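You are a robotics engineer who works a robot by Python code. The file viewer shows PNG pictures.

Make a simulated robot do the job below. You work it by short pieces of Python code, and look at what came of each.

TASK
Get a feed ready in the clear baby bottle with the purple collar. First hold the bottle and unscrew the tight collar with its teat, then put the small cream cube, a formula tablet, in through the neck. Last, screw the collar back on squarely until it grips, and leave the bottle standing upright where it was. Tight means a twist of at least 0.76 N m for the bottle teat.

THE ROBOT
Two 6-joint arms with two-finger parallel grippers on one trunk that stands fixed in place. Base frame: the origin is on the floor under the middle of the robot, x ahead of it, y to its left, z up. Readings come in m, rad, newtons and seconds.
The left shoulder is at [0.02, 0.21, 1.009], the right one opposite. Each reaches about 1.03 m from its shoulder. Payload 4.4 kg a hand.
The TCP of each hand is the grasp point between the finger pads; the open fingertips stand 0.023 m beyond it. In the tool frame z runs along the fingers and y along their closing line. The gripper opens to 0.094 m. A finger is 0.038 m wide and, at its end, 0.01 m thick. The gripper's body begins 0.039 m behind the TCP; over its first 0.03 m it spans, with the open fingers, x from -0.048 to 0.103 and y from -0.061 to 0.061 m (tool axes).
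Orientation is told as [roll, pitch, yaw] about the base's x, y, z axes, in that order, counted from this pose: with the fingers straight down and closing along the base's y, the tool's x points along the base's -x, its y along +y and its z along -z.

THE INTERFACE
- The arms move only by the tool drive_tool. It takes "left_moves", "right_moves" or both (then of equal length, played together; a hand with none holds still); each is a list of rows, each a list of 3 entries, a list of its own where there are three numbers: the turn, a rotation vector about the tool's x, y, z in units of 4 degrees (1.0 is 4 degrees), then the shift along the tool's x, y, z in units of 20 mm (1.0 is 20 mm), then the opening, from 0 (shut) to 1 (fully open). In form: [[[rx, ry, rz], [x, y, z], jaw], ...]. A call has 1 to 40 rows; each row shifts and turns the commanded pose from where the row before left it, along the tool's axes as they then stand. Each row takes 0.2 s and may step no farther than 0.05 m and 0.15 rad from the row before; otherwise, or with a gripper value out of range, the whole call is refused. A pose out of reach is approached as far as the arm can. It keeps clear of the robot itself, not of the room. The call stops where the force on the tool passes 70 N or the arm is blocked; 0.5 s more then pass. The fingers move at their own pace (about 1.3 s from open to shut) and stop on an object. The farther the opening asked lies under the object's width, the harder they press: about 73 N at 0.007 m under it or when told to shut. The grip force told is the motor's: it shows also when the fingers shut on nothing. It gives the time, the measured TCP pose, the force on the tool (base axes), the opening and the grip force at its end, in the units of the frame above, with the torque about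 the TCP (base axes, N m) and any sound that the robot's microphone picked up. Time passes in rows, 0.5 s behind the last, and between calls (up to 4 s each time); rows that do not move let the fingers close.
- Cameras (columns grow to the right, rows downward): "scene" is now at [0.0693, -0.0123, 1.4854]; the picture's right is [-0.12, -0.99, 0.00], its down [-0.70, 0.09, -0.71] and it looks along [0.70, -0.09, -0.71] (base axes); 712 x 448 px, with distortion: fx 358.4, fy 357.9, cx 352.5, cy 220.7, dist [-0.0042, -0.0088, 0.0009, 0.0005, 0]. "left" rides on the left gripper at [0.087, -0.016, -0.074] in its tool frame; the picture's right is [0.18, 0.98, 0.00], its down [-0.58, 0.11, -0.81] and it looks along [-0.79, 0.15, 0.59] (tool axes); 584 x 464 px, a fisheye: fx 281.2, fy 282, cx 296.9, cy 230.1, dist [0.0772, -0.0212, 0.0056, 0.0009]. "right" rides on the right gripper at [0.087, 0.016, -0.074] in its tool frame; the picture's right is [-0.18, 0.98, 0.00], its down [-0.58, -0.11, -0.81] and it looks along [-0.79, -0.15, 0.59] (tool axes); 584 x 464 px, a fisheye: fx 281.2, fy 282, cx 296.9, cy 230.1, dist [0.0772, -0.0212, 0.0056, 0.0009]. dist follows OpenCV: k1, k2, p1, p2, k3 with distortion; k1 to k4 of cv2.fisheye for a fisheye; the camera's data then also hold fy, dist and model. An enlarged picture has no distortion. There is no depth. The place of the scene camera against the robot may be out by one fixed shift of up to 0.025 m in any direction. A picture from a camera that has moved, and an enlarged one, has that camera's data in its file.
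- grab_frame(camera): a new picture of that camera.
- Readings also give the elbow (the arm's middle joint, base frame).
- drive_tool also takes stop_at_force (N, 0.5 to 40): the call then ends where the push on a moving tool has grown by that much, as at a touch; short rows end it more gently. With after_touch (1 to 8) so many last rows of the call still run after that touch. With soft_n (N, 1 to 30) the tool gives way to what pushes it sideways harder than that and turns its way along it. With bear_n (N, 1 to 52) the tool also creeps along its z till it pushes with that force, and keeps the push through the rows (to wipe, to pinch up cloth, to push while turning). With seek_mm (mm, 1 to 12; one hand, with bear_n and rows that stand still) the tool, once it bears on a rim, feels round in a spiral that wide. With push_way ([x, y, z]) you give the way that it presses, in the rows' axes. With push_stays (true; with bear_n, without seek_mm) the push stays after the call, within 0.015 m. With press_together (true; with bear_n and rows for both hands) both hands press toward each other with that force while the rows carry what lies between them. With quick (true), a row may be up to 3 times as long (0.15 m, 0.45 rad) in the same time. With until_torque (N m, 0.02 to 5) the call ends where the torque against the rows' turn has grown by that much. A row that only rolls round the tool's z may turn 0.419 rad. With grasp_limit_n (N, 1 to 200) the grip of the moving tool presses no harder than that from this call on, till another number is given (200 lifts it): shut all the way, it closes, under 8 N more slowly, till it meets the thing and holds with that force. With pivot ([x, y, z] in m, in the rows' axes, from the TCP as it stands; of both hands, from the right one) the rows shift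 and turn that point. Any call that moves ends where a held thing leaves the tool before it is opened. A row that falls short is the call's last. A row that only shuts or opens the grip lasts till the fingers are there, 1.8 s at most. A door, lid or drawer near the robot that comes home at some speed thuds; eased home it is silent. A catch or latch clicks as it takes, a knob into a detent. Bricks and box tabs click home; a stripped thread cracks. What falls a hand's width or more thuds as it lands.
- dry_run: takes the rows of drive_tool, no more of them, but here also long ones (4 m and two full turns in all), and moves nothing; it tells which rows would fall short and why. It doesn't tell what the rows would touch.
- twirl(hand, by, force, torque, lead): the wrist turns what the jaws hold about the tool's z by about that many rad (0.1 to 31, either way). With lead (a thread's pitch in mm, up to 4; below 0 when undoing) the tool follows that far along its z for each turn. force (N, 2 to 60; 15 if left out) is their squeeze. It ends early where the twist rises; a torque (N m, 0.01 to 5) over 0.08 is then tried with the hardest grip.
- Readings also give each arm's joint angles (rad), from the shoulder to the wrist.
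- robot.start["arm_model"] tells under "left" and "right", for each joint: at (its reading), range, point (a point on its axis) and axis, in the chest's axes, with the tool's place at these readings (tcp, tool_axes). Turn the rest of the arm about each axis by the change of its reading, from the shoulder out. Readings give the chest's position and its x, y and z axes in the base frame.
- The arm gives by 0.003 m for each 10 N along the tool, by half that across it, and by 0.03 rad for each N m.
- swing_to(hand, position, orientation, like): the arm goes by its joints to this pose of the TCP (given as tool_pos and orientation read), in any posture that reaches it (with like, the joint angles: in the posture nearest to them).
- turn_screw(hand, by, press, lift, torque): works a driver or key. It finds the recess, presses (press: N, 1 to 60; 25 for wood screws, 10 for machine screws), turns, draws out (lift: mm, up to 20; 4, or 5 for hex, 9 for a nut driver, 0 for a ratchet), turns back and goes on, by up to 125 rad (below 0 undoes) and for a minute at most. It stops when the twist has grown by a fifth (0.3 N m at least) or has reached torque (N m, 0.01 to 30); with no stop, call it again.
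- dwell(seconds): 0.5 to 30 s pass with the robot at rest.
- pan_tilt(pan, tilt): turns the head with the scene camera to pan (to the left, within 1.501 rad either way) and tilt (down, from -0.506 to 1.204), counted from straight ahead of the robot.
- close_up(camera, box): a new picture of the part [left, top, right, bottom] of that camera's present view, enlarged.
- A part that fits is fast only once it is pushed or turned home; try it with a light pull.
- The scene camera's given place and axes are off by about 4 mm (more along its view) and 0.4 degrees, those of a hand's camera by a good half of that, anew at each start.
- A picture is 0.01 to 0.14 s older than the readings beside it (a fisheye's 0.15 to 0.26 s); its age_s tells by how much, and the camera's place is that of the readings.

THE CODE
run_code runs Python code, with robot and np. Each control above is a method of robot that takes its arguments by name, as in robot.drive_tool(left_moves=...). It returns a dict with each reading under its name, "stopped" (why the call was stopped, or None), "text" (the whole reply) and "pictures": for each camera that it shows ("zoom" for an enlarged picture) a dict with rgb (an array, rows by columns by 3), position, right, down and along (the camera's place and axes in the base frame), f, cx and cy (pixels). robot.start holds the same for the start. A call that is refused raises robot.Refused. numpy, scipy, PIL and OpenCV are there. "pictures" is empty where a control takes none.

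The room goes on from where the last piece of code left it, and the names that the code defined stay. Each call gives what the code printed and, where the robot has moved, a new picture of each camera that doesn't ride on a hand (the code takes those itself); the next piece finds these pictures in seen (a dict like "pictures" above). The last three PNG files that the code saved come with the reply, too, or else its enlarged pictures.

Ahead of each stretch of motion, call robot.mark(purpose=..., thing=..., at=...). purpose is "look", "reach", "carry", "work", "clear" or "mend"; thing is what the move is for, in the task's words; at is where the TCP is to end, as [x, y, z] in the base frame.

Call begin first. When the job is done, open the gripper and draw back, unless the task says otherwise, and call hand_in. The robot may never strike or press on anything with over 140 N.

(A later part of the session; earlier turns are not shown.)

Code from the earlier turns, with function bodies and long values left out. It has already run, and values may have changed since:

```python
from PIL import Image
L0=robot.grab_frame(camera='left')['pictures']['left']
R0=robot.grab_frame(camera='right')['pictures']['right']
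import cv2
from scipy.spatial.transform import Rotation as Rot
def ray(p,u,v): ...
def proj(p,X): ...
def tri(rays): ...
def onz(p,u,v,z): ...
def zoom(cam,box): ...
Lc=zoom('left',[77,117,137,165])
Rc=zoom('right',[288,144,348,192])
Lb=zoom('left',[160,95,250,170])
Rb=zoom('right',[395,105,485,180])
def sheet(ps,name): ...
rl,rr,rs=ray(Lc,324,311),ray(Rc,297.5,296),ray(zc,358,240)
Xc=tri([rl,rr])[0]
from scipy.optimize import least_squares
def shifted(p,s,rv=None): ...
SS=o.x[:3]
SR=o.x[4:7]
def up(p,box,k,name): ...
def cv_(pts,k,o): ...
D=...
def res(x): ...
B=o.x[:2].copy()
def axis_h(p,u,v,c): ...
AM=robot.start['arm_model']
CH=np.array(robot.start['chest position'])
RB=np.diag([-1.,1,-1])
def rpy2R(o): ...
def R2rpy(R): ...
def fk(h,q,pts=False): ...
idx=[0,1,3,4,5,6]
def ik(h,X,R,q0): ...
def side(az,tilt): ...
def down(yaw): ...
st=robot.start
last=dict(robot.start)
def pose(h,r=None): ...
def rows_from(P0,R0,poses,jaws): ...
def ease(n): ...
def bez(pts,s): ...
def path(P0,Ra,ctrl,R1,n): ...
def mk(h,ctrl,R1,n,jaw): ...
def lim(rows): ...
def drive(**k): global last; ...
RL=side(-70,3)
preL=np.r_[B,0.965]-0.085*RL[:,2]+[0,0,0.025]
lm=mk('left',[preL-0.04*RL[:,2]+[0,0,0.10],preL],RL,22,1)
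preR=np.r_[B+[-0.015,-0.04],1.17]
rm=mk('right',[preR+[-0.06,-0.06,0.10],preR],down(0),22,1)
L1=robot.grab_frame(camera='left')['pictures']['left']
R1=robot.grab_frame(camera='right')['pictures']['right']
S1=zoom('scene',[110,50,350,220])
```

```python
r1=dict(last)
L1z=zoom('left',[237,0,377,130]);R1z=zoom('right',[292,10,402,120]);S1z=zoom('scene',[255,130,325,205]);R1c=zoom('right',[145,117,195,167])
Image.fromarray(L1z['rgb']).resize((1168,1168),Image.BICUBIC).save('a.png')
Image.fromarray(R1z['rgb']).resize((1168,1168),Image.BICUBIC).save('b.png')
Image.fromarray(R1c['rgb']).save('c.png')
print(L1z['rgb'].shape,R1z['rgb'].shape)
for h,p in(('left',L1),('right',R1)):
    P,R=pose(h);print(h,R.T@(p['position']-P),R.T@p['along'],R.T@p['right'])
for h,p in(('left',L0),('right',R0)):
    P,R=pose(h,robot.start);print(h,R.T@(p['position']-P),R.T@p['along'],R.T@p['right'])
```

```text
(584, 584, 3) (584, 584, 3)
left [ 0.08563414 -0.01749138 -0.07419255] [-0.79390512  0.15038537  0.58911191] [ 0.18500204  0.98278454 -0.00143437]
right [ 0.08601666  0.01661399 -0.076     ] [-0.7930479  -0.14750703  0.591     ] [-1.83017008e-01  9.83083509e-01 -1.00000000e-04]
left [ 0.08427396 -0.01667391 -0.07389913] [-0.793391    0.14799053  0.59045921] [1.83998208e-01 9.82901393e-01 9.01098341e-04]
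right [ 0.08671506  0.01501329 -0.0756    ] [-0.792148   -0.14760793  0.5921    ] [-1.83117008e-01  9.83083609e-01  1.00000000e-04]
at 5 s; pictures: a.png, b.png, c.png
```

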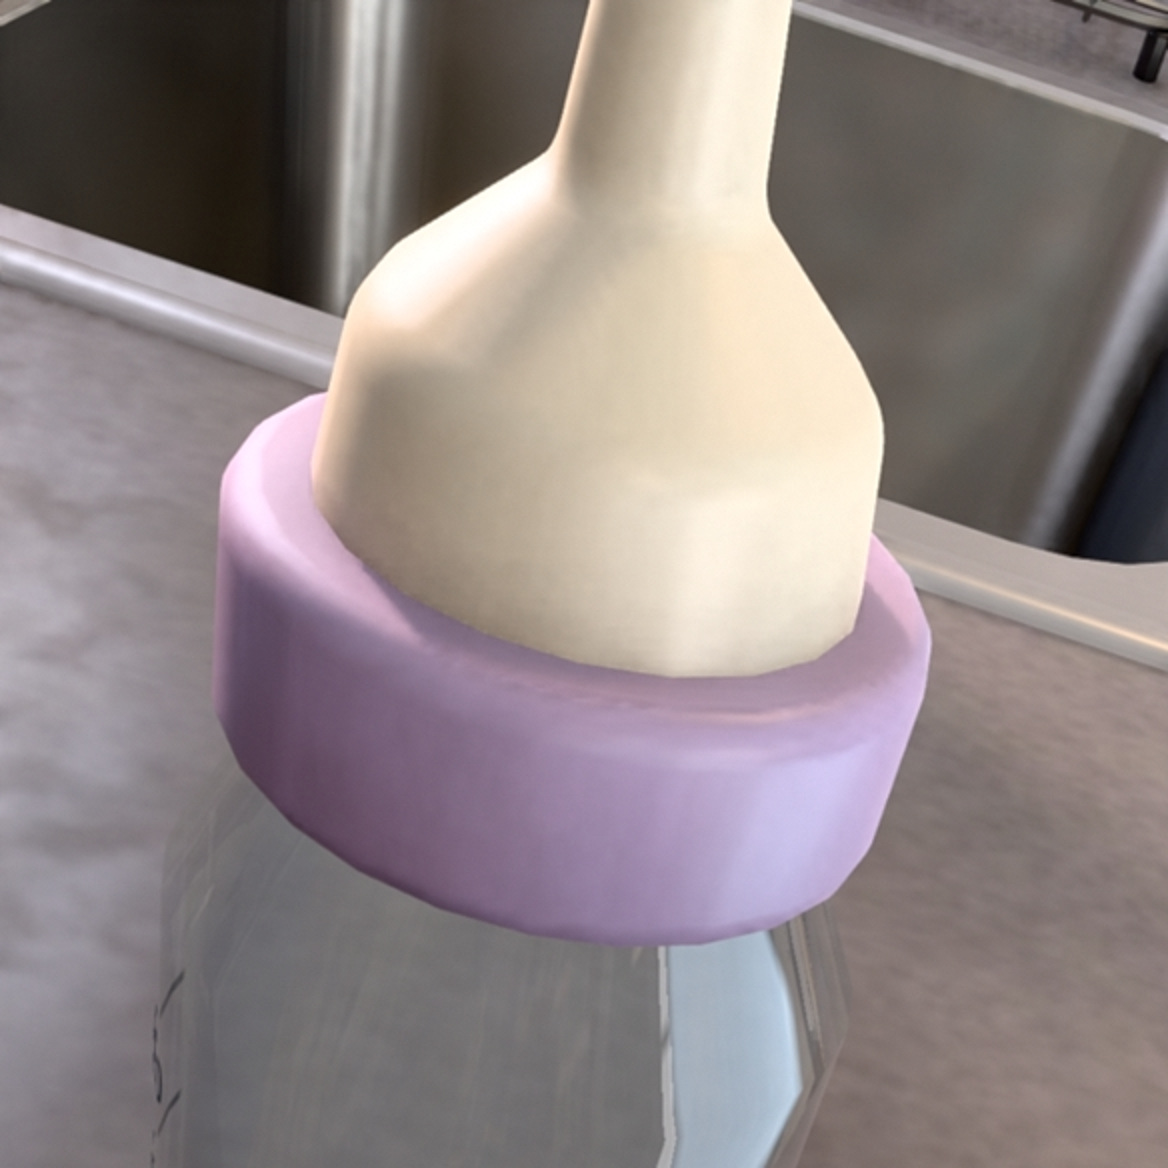

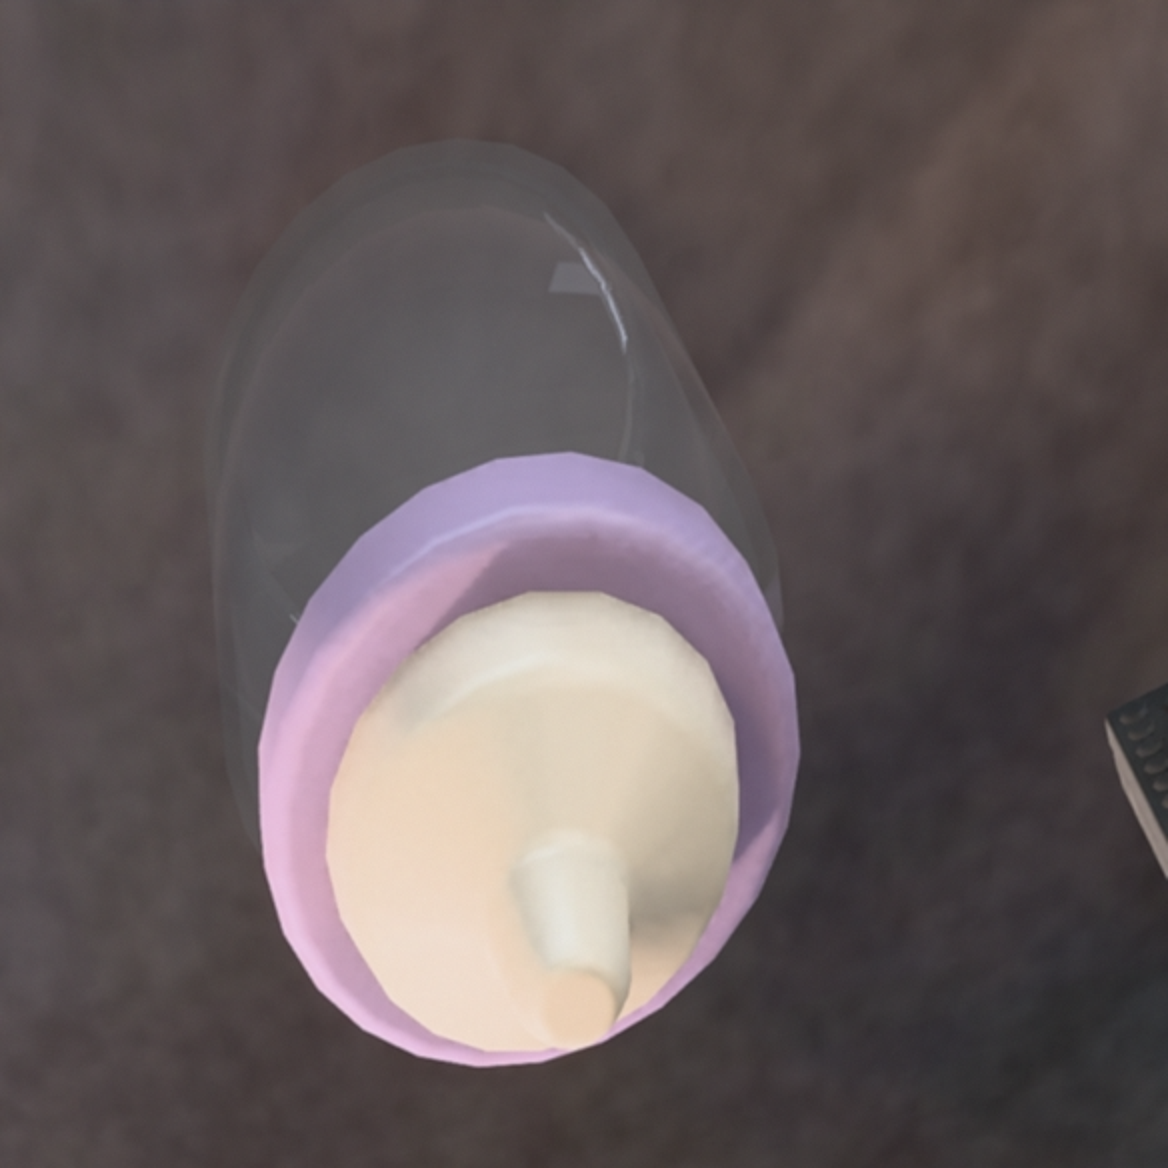

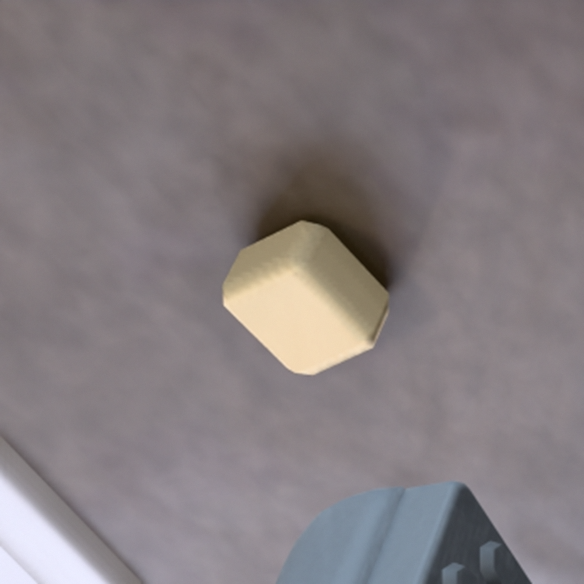

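```python
D1=[(L1z,cv_([(216,715),(240,768),(295,826),(360,870),(440,908),(520,931),(610,944),(700,944),(775,926),(830,897),(868,850)],2,(0,0)),
     cv_([(222,475),(255,428),(305,396),(908,574),(930,630)],2,(0,0)),
     cv_([(165,860),(155,1100),(848,1030),(795,1160)],2,(0,0))),
    (R1z,cv_([(310,600),(358,540),(424,488),(497,459),(572,452),(642,467),(703,507)],2,(0,0)),
     cv_([(259,755),(262,850),(282,930),(315,986),(362,1030),(418,1056),(480,1066),(545,1061),(660,1007),(715,958),(757,900),(787,828),(800,750)],2,(0,0)),
     cv_([(207,470),(218,700),(660,300),(750,490)],2,(0,0)))]
def res(x,D):
    c=x[:2];r=[]
    for p,b,t,s in D:
        for u,v in b: r.append(np.linalg.norm(onz(p,u,v,x[3])[:2]-c)-x[2])
        for u,v in t: r.append(np.linalg.norm(onz(p,u,v,x[4])[:2]-c)-x[2])
        for u,v in s:
            o,d=ray(p,u,v);d2=d[:2]/np.linalg.norm(d[:2]);w=c-o[:2]
            r.append(abs(w[0]*d2[1]-w[1]*d2[0])-x[5])
    return np.array(r)*1000
o=least_squares(res,[.76,.06,.027,1.0,1.02,.03],args=(D1,));print(o.x.round(4),o.fun.round(1))
print(tri([rl,rr,ray(R1c,306,298)]),tri([rr,ray(R1c,306,298)]))
FL1=zoom('left',[110,110,230,230]);FL2=zoom('left',[355,135,475,255]);FR1=zoom('right',[120,140,240,260]);FR2=zoom('right',[365,110,485,230])
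sheet([FL1,FL2],'a.png');sheet([FR1,FR2],'b.png')
```

```text
[0.7591 0.059  0.0273 1.0087 1.0244 0.0313] [ 0.7  0.4  0.1  0.1  0.2  0.1 -0.2 -0.1 -0.3 -0.1  0.8  1.   0.5  1.
  0.3  0.1  0.5  0.9  0.4  0.  -0.3 -0.3 -0.2 -0.2 -0.1  0.1  0.2  1.6
  0.2 -0.2 -0.4 -0.5 -0.7 -0.9 -0.8 -0.9 -0.6 -0.4 -0.3 -0.1 -0.6 -0.2
 -0.3 -0.6]
(array([ 0.84467253, -0.18956617,  0.91557357]), [0.0018970839228210335, 0.0009333604130972225, 0.0022422521284911697]) (array([ 0.84621457, -0.18940917,  0.91480959]), [0.0013717433287811457, 0.001371743328781305])
at 5 s; pictures: a.png, b.png
```

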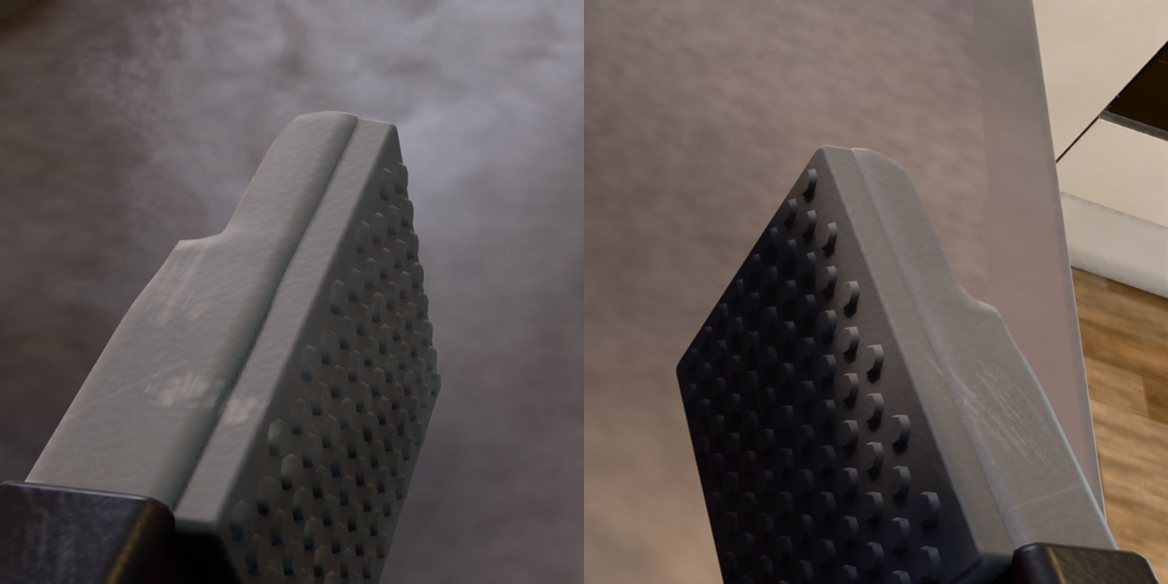

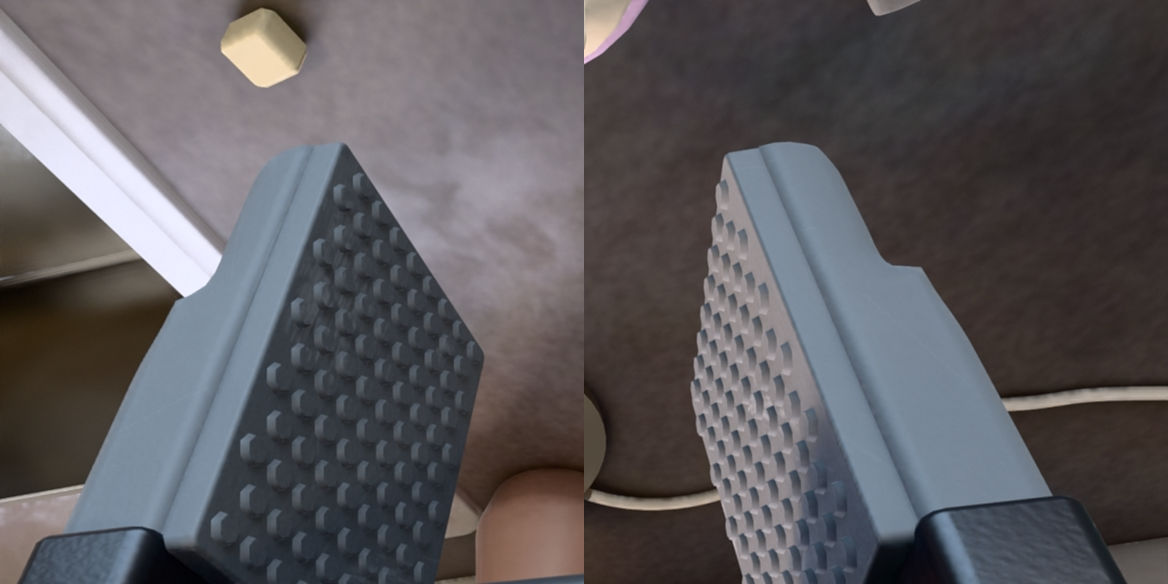

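```python
FP={'left':[(FL1,-1,[(394,124),(439,388),(216,527)]),(FL2,1,[(237,146),(92,369),(395,560)])],
    'right':[(FR1,-1,[(345,143),(485,356),(196,545)]),(FR2,1,[(141,154),(113,420),(296,542)])]}
NOM={'left':(np.array([0.087,-0.016,-0.074]),np.array([[0.184,0.9829,0],[-0.581,0.1088,-0.8066],[-0.7928,0.1484,0.5911]])),
     'right':(np.array([0.087,0.016,-0.074]),np.array([[-0.184,0.9829,0],[-0.581,-0.1088,-0.8066],[-0.7928,-0.1484,0.5911]]))}
def toolof(h,p):
    Rc=np.stack([p['right'],p['down'],p['along']],1);R=Rc@NOM[h][1];return p['position']-R@NOM[h][0],R
for h,p,rr_ in(('left',L0,robot.start),('left',L1,r1),('right',R0,robot.start),('right',R1,r1)):
    print(h,(toolof(h,p)[0]-pose(h,rr_)[0]).round(4))
def fixcam(h,p,c):
    R=toolof(h,p)[1];return shifted(p,R@c[:3],R@c[3:6])
def resall(x):
    cal={'left':x[0:6],'right':x[6:12]};w,g,zr,zt=x[12:16];bt=x[16:22];cu=x[22:25];r=[]
    off={'left':x[25:28],'right':x[28:31]}
    for h in FP:
        P,R=pose(h,r1);P=P+off[h]
        for p,sg,pts in FP[h]:
            X=P+np.array([[w,sg*g,zt],[-w,sg*g,zt],[w,sg*g,zr]])@R.T
            r+=list(((proj(fixcam(h,p,cal[h]),X)-pts)/3).ravel())
        r+=list(cal[h][:3]/.002)+list(cal[h][3:]/.004)+list(off[h]/.0006)
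    r+=[(w-.019)/.001,(g-.0475)/.0007,(zt-.023)/.0007]
    DD=[(fixcam('left',L1z,cal['left']),)+D1[0][1:],(fixcam('right',R1z,cal['right']),)+D1[1][1:]]
    r+=list(res(bt,DD)/0.7)
    DD=[(fixcam('left',Lb,cal['left']),)+D[1][1:],(fixcam('right',Rb,cal['right']),)+D[2][1:]]
    r+=list(res(bt,DD)/2.)
    for h,p,uv in(('left',Lc,(324,311)),('right',Rc,(297.5,296)),('right',R1c,(306,298))):
        o,d=ray(fixcam(h,p,cal[h]),*uv);r+=list(np.cross(cu-o,d)/.001)
    return np.array(r)
x0=np.r_[np.zeros(12),.019,.047,-.03,.023,.759,.059,.027,1.008,1.024,.031,Xc,np.zeros(6)]
o=least_squares(resall,x0,x_scale=.001);x=o.x
print('L',x[:6].round(4),'R',x[6:12].round(4),'\nfinger',x[12:16].round(4),'\nbottle',x[16:22].round(4),'cube',x[22:25].round(4),x[25:].round(4));print(o.fun.round(1))
CAL={'left':x[0:6],'right':x[6:12]}
```

```text
left [ 0.0028 -0.0007 -0.    ]
left [ 0.001   0.0009 -0.0015]
right [ 0.0002 -0.0009  0.0015]
right [0.001  0.0007 0.002 ]
L [-0.0014  0.0018  0.0011  0.0026 -0.002  -0.0007] R [ 0.0027  0.0014 -0.0001 -0.0012 -0.0043  0.0017] 
finger [ 0.0189  0.0476 -0.0282  0.0225] 
bottle [0.7576 0.0605 0.0274 1.0088 1.0235 0.031 ] cube [ 0.8444 -0.1879  0.9173] [ 0.0003 -0.     -0.0001  0.0003  0.0001  0.0005]
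[ 0.3 -0.4  0.1  1.2 -0.1  0.2  0.2 -0.4 -0.8  0.8  0.4 -0.8 -0.7  0.9
  0.5  0.6 -0.5 -0.2  0.6 -0.  -0.2 -0.3  0.3  0.6  1.2 -0.2 -0.4  1.
  1.1 -1.1 -4.3 -0.2  0.8  1.3  0.7 -0.1 -0.3 -1.1  0.4  0.6  0.2  0.8
 -0.1  0.1 -0.7 -0.  -0.2 -0.1  0.1  0.4  0.3  0.   0.  -0.4 -0.3  0.5
  0.2 -0.3  0.6  0.4 -0.2 -0.1  0.4  0.6  0.1 -0.6 -0.6 -0.4 -0.4 -0.3
 -0.   0.1  2.   0.2 -0.1 -0.2 -0.1 -0.3 -0.4 -0.2 -0.3 -0.   0.1  0.1
  0.2 -0.6  0.2 -0.1 -0.5 -0.2 -0.1 -0.1  0.1 -0.1 -0.1 -0.2 -0.1  0.6
  0.   0.  -0.2  0.1  0.1  0.3 -0.5 -0.4 -0.1 -0.   0.2  0.2  0.2  0.2
  0.3  0.3  0.2  0.3 -0.1 -0.4 -0.6  0.1  0.1  0.1 -0.4 -0.1 -0.3  0.2
  0.7  0.1  0.1 -0.5  0.4]
at 5 s; pictures: none, as the robot has not moved
```

```python
B=x[16:18].copy();CU=x[22:25].copy()
S1s=shifted(S1,SS,SR);P,R=pose('left')
def ontool(p,u,v,P,R,ax,val):
    o,d=ray(p,u,v);o=R.T@(o-P);d=R.T@d;return o+d*(val-o[ax])/d[ax]
for n,uv,y in(('camtop',(565,432),-.028),('camfront',(622,475),-.016),('camback',(527,475),-.016),('tealbot',(665,820),.05),('tealtop',(650,735),.05),('railbot',(738,803),.05),('railtop',(765,700),.05),('wristbot',(305,870),.04),('wristbot2',(585,805),.03)):
    print(n,ontool(S1s,uv[0]/2,uv[1]/2,P,R,1,y).round(4))
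gL=np.r_[B,0.962]-0.006*RL[:,2]
lm=mk('left',[gL-0.04*RL[:,2],gL],RL,7,1)
print(lim(lm),gL);print(robot.dry_run(left_moves=lm)['text'])
```

```text
camtop [ 0.1095 -0.028  -0.0813]
camfront [ 0.0939 -0.016  -0.066 ]
camback [ 0.1016 -0.016  -0.0991]
tealbot [-0.0224  0.05   -0.0879]
tealtop [ 0.0204  0.05   -0.0849]
railbot [-0.0235  0.05   -0.0589]
railtop [ 0.0235  0.05   -0.0399]
wristbot [-0.0096  0.04   -0.2158]
wristbot2 [-0.0208  0.03   -0.1147]
(np.float64(0.001100418670275586), np.float64(0.016153817431511043)) [0.75552296 0.06616989 0.96231402]
every row is in reach
at 5 s; pictures: scene
```

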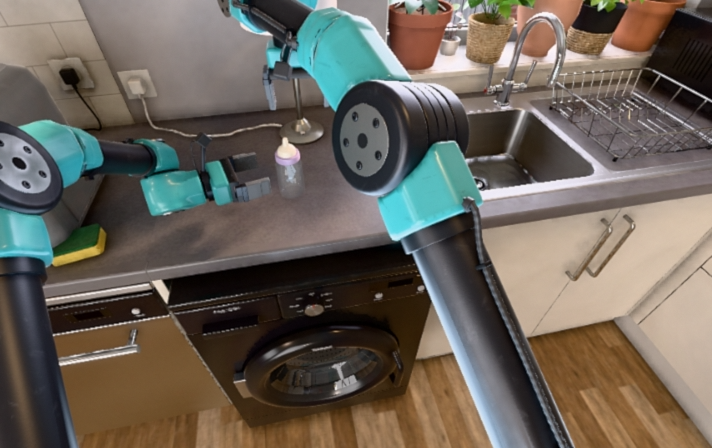

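```python
Z=[0,0,0]
robot.mark(purpose='reach',thing='baby bottle',at=[float(v) for v in gL])
r=drive(left_moves=lm+[[Z,Z,0.0]],grasp_limit_n=55)
print(pose('left')[0]-gL,Rot.from_matrix(pose('left')[1]@RL.T).as_rotvec())
def look(name='a.png'):
    global Ln,Rn
    Ln=robot.grab_frame(camera='left')['pictures']['left'];Rn=robot.grab_frame(camera='right')['pictures']['right'];sheet([Ln,Rn],name)
look()
R2z=zoom('right',[292,10,402,120]);S2z=zoom('scene',[255,130,325,205])
sheet([R1z,R2z],'b.png');sheet([S1z,S2z],'c.png')
```

```text
time: 8.3
left_tool_pos: [0.7571, 0.0649, 0.9626]
left_orientation: [0.036, 1.52, 1.952]
left_force: [0.3, 0.2, 0.5]
left_ft_torque: [0.02, 0.01, -0.02]
left_finger_gap: 0.0578
left_grasp_force: 50.1
left_joint angles: [0.04, 0.972, 0.0, 1.286, 1.466, 1.08, 0.85]
left_elbow: [0.4286, 0.3037, 1.2194]
right_tool_pos: [0.7414, 0.0195, 1.1704]
right_orientation: [0.0, 0.0, -0.001]
right_force: [0.1, -0.6, 0.2]
right_ft_torque: [-0.04, -0.02, -0.01]
right_finger_gap: 0.0941
right_grasp_force: 0.0
right_joint angles: [-0.517, 1.004, 0.0, 0.672, -0.304, 1.641, 0.522]
right_elbow: [0.3791, -0.0917, 1.283]
left joints allow a turn about the tool's z of: [3.84, -2.094]
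chest position: [-0.0, -0.0002, 1.0087]
chest axes: [[1.0, 0.0, 0.0], [0.0, 1.0, 0.0], [0.0, 0.0, 1.0]]
head pan, tilt: [-0.124, 0.784]
[ 0.00157704 -0.00126989  0.00028598] [-0.00212293  0.00117533 -0.00381432]
at 8 s; pictures: scene, a.png, b.png, c.png
```

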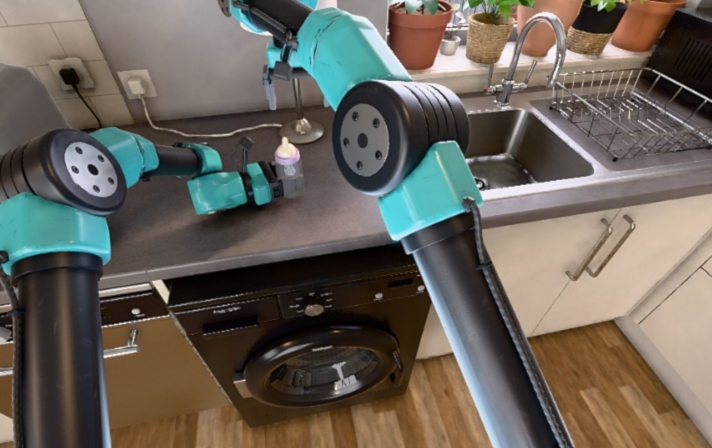

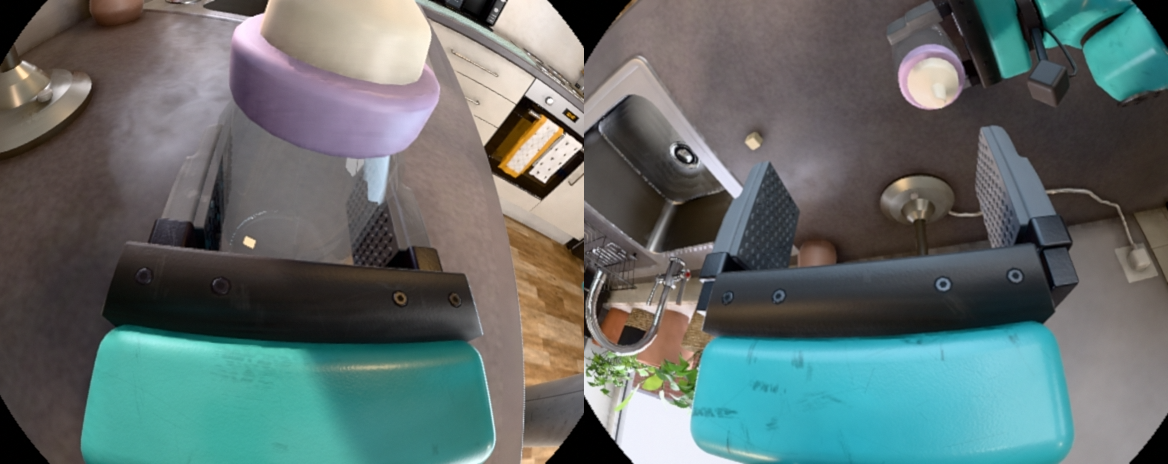

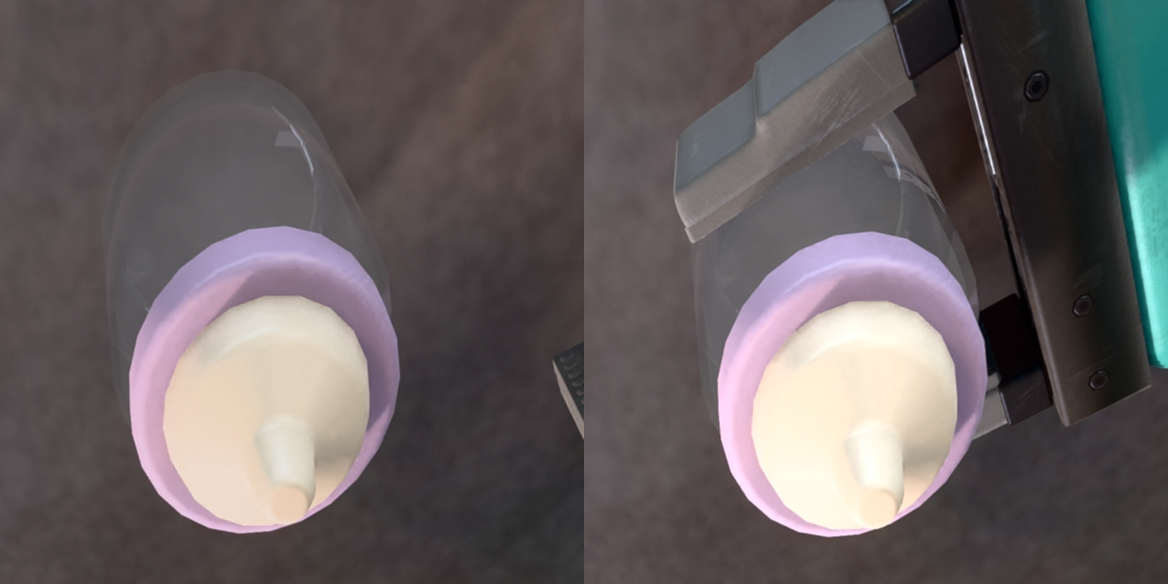

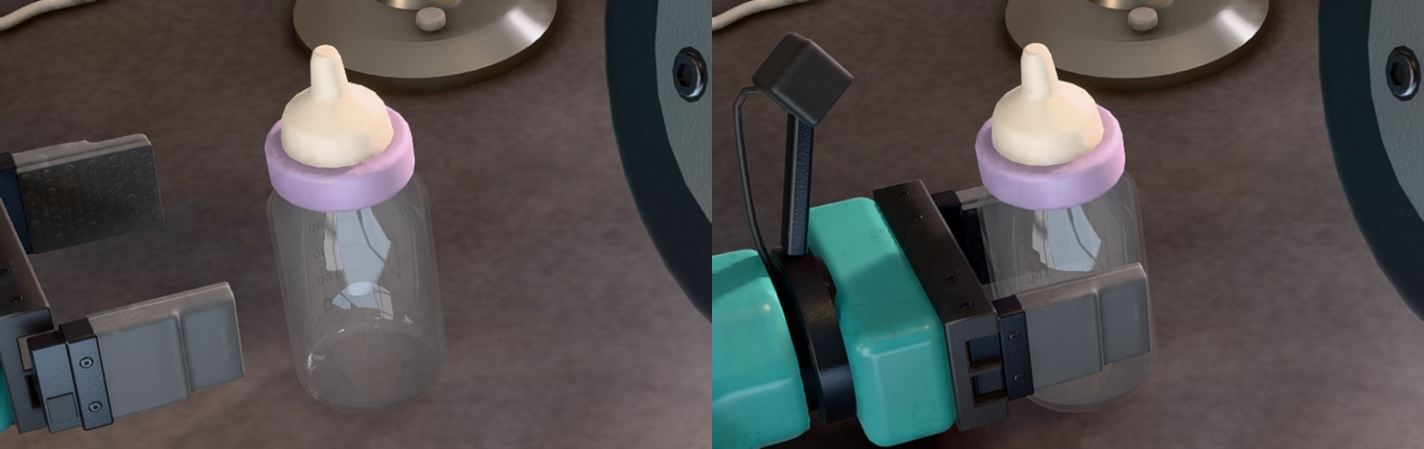

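```python
def fx(h,p): return fixcam(h,p,CAL[h])
def pmask(p):
    a=p['rgb'].astype(float);a=cv2.GaussianBlur(a,(0,0),1)
    m=((a[...,2]>a[...,1]*1.10)&(a[...,0]>a[...,1]*1.0)&(a.sum(2)>330)).astype(np.uint8)
    n,l,s_,c=cv2.connectedComponentsWithStats(m);k=1+np.argmax(s_[1:,4]);return (l==k).astype(np.uint8)
def hullc(p):
    h=cv2.convexHull(cv2.findNonZero(pmask(p)));M=cv2.moments(h);return M['m10']/M['m00'],M['m01']/M['m00']
a=onz(fx('right',R1z),*hullc(R1z),1.017);b=onz(fx('right',R2z),*hullc(R2z),1.017);print(hullc(R1z),hullc(R2z),a,b,R1z['position'],R2z['position'])
print('same cam',onz(R1z,*hullc(R2z),1.017)-onz(R1z,*hullc(R1z),1.017))
print('tip',axis_h(fx('right',R1z),290,504,B),axis_h(shifted(S1z,SS,SR),324,49,B))
B1=B+(onz(R1z,*hullc(R2z),1.017)-onz(R1z,*hullc(R1z),1.017))[:2]
P,R=pose('left');print('bottle in left tool',R.T@(np.r_[B1,P[2]]-P))
gR=np.r_[B1,1.034]
for y0 in(-30,-130):
    rm=mk('right',[gR+[0,0,0.09],gR+[0,0,0.05],gR],down(y0),10,0.75)
    turn=[[[0,0,-(198-y0)/4/20],Z,0.6]]*20
    print(y0,robot.dry_run(right_moves=rm+turn)['text'])
```

```text
(261.9367478889119, 379.6711304387842) (266.17560018235343, 384.0162649997296) [0.7548917  0.06115185 1.017     ] [0.75591818 0.06194961 1.017     ] [0.6554 0.0363 1.2463] [0.6553 0.0362 1.2464]
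same cam [0.00101672 0.00084953 0.        ]
tip (np.float64(1.0619920626287507), np.float64(0.0004991287424634609)) (np.float64(1.0610380932670038), np.float64(0.002073250109259553))
bottle in left tool [ 0.0001936  -0.00021288  0.00380282]
-30 every row is in reach
-130 every row is in reach
at 8 s; pictures: scene
```

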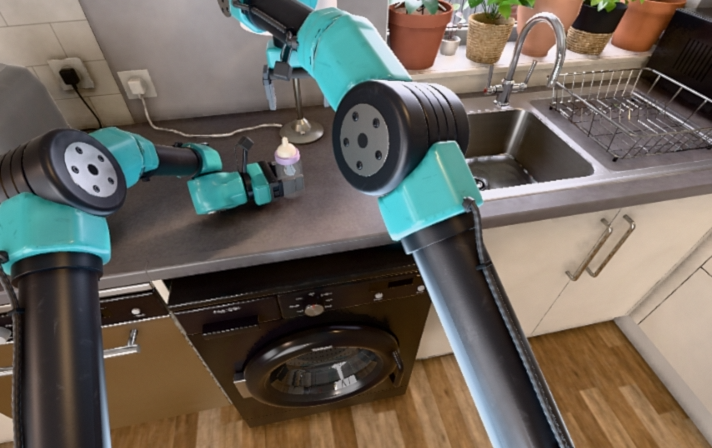

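```python
robot.mark(purpose='reach',thing='purple collar',at=[float(v) for v in gR])
rm=mk('right',[gR+[0,0,0.09],gR+[0,0,0.05],gR],down(-30),10,0.76)
r=drive(right_moves=rm)
print(pose('right')[0]-gR,Rot.from_matrix(pose('right')[1]@down(-30).T).as_rotvec())
look()
Image.fromarray(Rn['rgb'][:300,140:500]).resize((1080,900),Image.BICUBIC).save('b.png')
Image.fromarray(Ln['rgb'][:300,160:520]).resize((1080,900),Image.BICUBIC).save('c.png')
```

```text
time: 10.8
left_tool_pos: [0.7571, 0.0649, 0.9626]
left_orientation: [0.038, 1.52, 1.957]
left_force: [0.9, 0.5, 0.2]
left_ft_torque: [0.01, -0.02, -0.03]
left_finger_gap: 0.0578
left_grasp_force: 50.7
left_joint angles: [0.04, 0.972, 0.0, 1.286, 1.466, 1.08, 0.85]
left_elbow: [0.4286, 0.3037, 1.2194]
right_tool_pos: [0.7578, 0.0623, 1.0329]
right_orientation: [0.002, 0.0, -0.521]
right_force: [-0.5, 0.2, 0.0]
right_ft_torque: [0.01, 0.01, 0.0]
right_finger_gap: 0.0712
right_grasp_force: 0.1
right_joint angles: [-0.499, 1.105, 0.0, 0.84, -0.312, 1.379, 1.107]
right_elbow: [0.4045, -0.0755, 1.2445]
right joints allow a turn about the tool's z of: [1.745, -4.014]
chest position: [-0.0, -0.0002, 1.0087]
chest axes: [[1.0, 0.0, 0.0], [0.0, 1.0, 0.0], [0.0, 0.0, 1.0]]
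head pan, tilt: [-0.124, 0.784]
[-0.00078898  0.00091101 -0.0011    ] [ 0.00173335 -0.00099775  0.00259877]
at 11 s; pictures: scene, a.png, b.png, c.png
```

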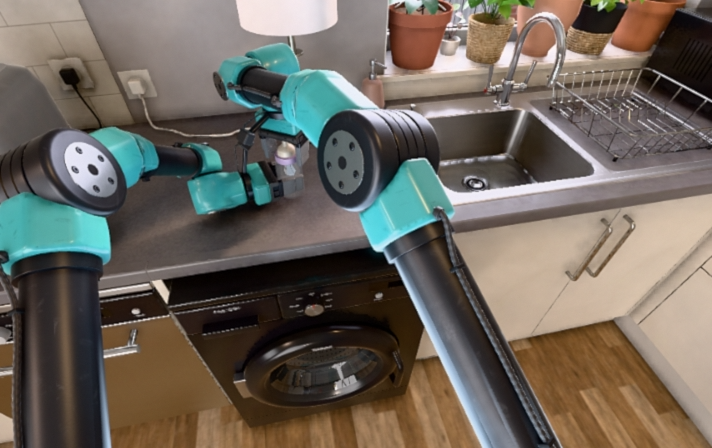

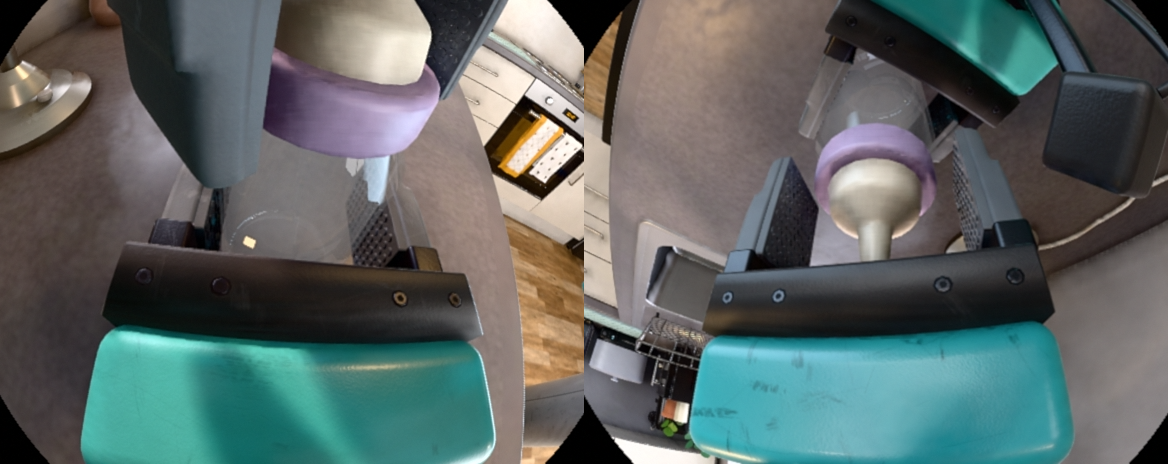

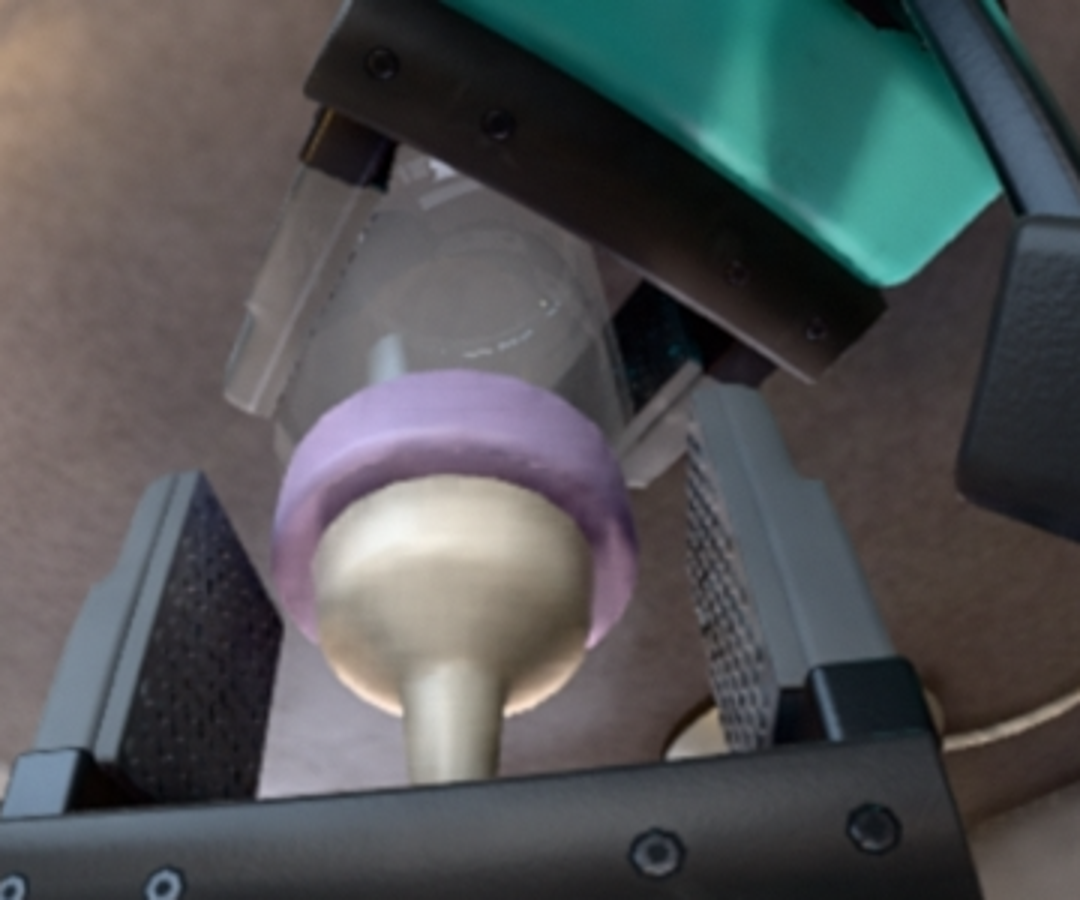

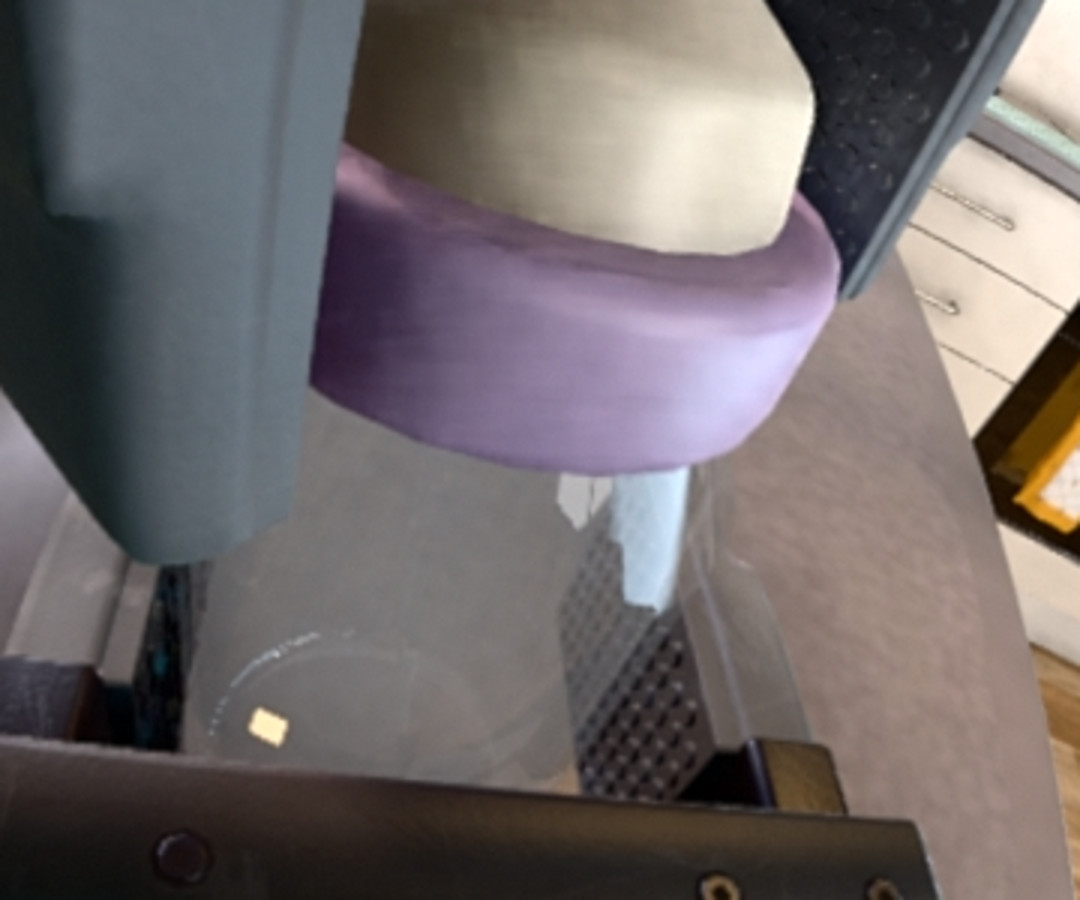

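```python
Lf,Rf=fx('left',Ln),fx('right',Rn);Ltight=Ln
DR=(Rf,cv_([(290,465),(320,418),(360,390),(410,373),(465,369),(520,378),(565,399),(600,430),(622,475)],3,(140,0)),cv_([(272,560),(282,610),(305,638),(637,565),(625,610),(598,642)],3,(140,0)),[])
DL=(Lf,cv_([(312,386),(370,418),(440,447),(510,467),(590,476),(660,472),(720,456),(765,420)],3,(160,0)),cv_([(840,265),(822,215)],3,(160,0)),[])
P,R=pose('right')
for nm,DD in(('both',[DR,DL]),('R',[DR]),('L',[DL])):
    o=least_squares(lambda x:np.r_[res(np.r_[x,0.03],DD),(x[2]-.0274)*(1000 if nm=='both' else 1e5),(x[4]-x[3]-.0147)*2000],[.758,.061,.0274,1.009,1.024]);print(nm,o.x.round(4),np.abs(o.fun).max().round(2),(R.T@(np.r_[o.x[:2],o.x[3]]-P)).round(4))
g=.0712/2+.0006
C=P+np.array([[.0189,g,.0225],[.0189,-g,.0225],[-.0189,-g,.0225]])@R.T
print((proj(Lf,C)-[160,0])*3+1,(proj(Rf,C)-[140,0])*3+1)
```

```text
both [0.7553 0.0642 0.0258 1.0131 1.0273] 1.57 [0.0032 0.0004 0.0198]
R [0.7581 0.0617 0.0274 1.0077 1.0225] 0.36 [-0.0006 -0.0004  0.0252]
L [0.7573 0.0607 0.0274 1.012  1.0267] 0.47 [-0.0004 -0.0016  0.0209]
[[283.87998008 572.32264945]
 [819.63594547 340.21626726]
 [588.60275525 179.24597587]] [[684.99497018 392.84026552]
 [197.95814311 471.19407414]
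 [283.50918484 628.18961324]]
at 11 s; pictures: none, as the robot has not moved
```

```python
def short(r):
    for h in('left','right'):
        print(h,r[h+'_tool_pos'],np.degrees(r[h+'_orientation']).round(1) if h=='right' else np.degrees(Rot.from_matrix(rpy2R(r[h+'_orientation'])@RL.T).as_rotvec()).round(2),'F',r[h+'_force'],'T',r[h+'_ft_torque'],'gap',r[h+'_finger_gap'],r[h+'_grasp_force'])
    known=('left_','right_','chest','head')
    print('q7',r['right_joint angles'][6],'stopped',r['stopped'],[l for l in r['text'].split('\n') if not l.startswith(known)])
def drive(**k):
    global last
    r=robot.drive_tool(**k);last={**last,**r};short(r);return r
def turn(degs,lead,jaw):  # + = anticlockwise from above; rises with the thread
    return [[[0,0,-d/4],[0,0,-lead*d/360/20],jaw] for d in degs]
Sb=zoom('scene',[255,130,325,205])
robot.mark(purpose='work',thing='unscrew the purple collar',at=[float(v) for v in gR])
r=drive(right_moves=[[Z,Z,0.0]]+turn([3,5,7,8,7],2.5,0.0),grasp_limit_n=55)
look();Sa=zoom('scene',[255,130,325,205]);sheet([Sb,Sa],'b.png')
```

```text
left [0.7569, 0.0664, 0.9614] [-0.07  0.08  0.24] F [-1.4, 1.8, -0.1] T [-0.01, -0.02, 0.16] gap 0.0573 47.5
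right [0.7572, 0.0619, 1.0347] [-0.1 -0.1 -0.2] F [2.9, -2.5, 1.0] T [-0.02, -0.16, -0.11] gap 0.0525 50.7
q7 0.588 stopped None ['time: 13.2', "right joints allow a turn about the tool's z of: [2.269, -3.491]"]
at 13 s; pictures: scene, a.png, b.png
```

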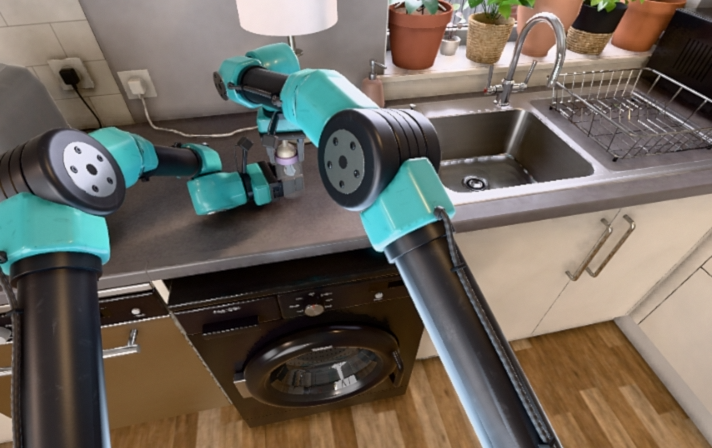

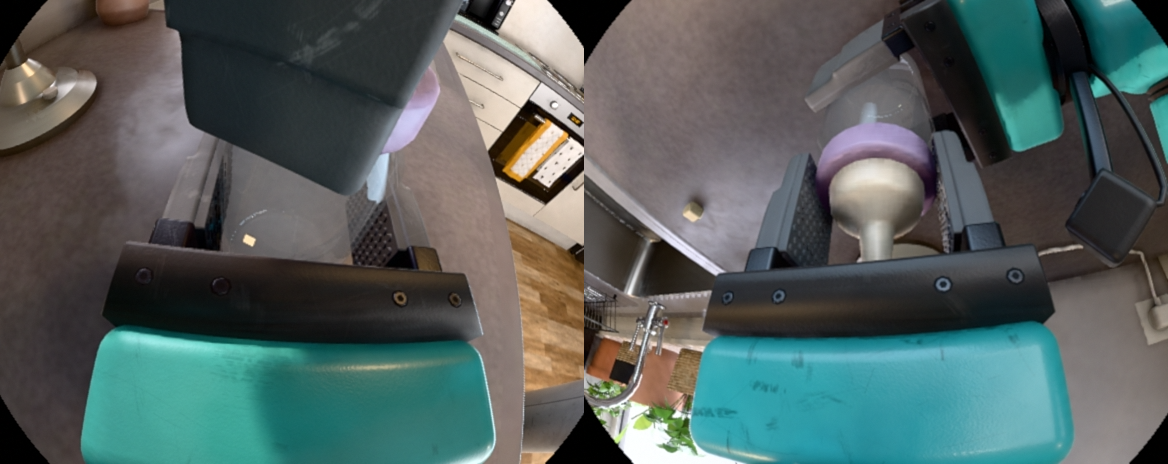

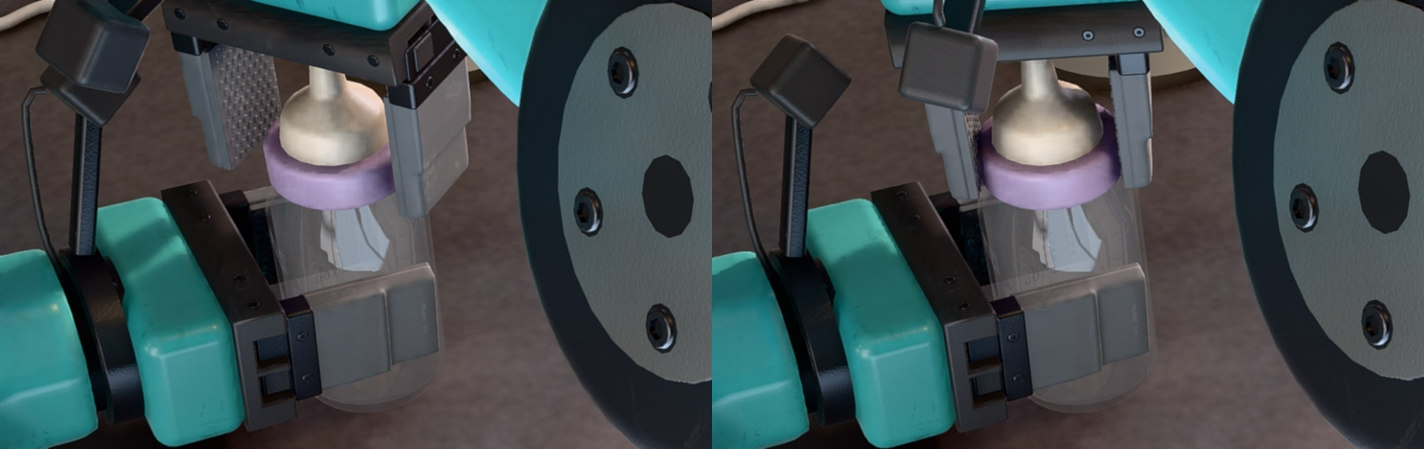

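```python
r=drive(right_moves=turn([12,20,22,22,22,22,22,22,19,12],2.5,0.0))
look();Sa=zoom('scene',[255,130,325,205]);sheet([Sb,Sa],'b.png')
```

```text
left [0.7579, 0.0656, 0.9611] [-0.16  0.41  0.13] F [2.3, 2.5, -0.6] T [-0.09, 0.1, 0.01] gap 0.0573 47.1
right [0.7588, 0.0627, 1.0367] [   0.2   -0.5 -164.7] F [-3.7, -2.6, 2.3] T [-0.09, 0.09, -0.08] gap 0.0525 50.3
q7 -2.822 stopped None ['time: 15.7', "right joints allow a turn about the tool's z of: [5.76, -0.175]"]
at 16 s; pictures: scene, a.png, b.png
```

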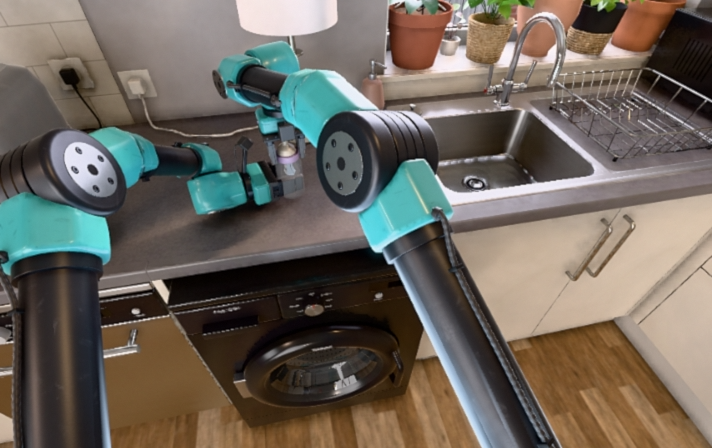

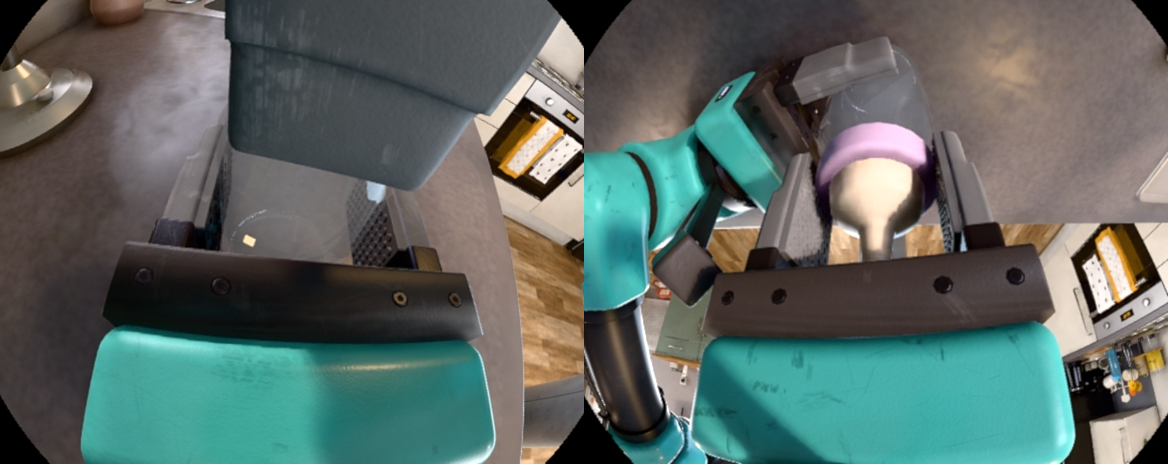

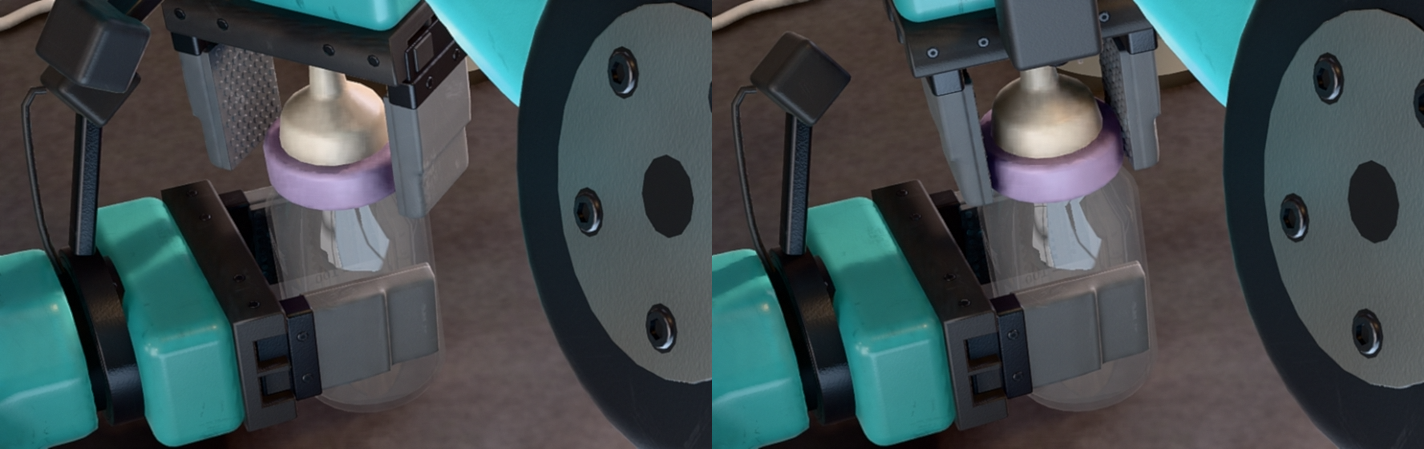

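```python
def roll_rows(degs,dworld,jaw,h='right',P0R0=None):
    P,R=P0R0 or pose(h);tot=sum(degs);ps=[];a=0
    for d in degs:
        a+=d;ps.append((P+np.array(dworld)*a/tot,R@Rot.from_rotvec([0,0,-np.radians(a)]).as_matrix()))
    rows=rows_from(P,R,ps,jaw)
    for w in rows: w[0][0]=w[0][1]=0.0
    return rows
STROKE=[12,20,23,23,23,23,23,23,23,20,12];print(sum(STROKE))
OP=0.69
back=roll_rows([-d for d in STROKE],[0,-0.0005,0.0007],OP)
rows=[[Z,Z,OP]]+back+[[Z,Z,0.0]]+turn(STROKE,3.5+1.9,0.0)
print(robot.dry_run(right_moves=rows)['text'])
r=drive(right_moves=rows)
look();Sa=zoom('scene',[255,130,325,205]);sheet([Sb,Sa],'b.png')
```

```text
225
every row is in reach
left [0.7575, 0.0652, 0.961] [-0.12  0.22 -0.16] F [1.3, 0.8, -0.2] T [-0.01, 0.04, 0.01] gap 0.0573 47.5
right [0.7598, 0.0632, 1.0413] [-1.000e-01  0.000e+00 -1.648e+02] F [-1.2, -1.0, -0.3] T [-0.02, 0.03, 0.0] gap 0.0536 50.3
q7 -2.826 stopped None ['time: 23.0', "right joints allow a turn about the tool's z of: [5.76, -0.175]"]
at 23 s; pictures: scene, a.png, b.png
```

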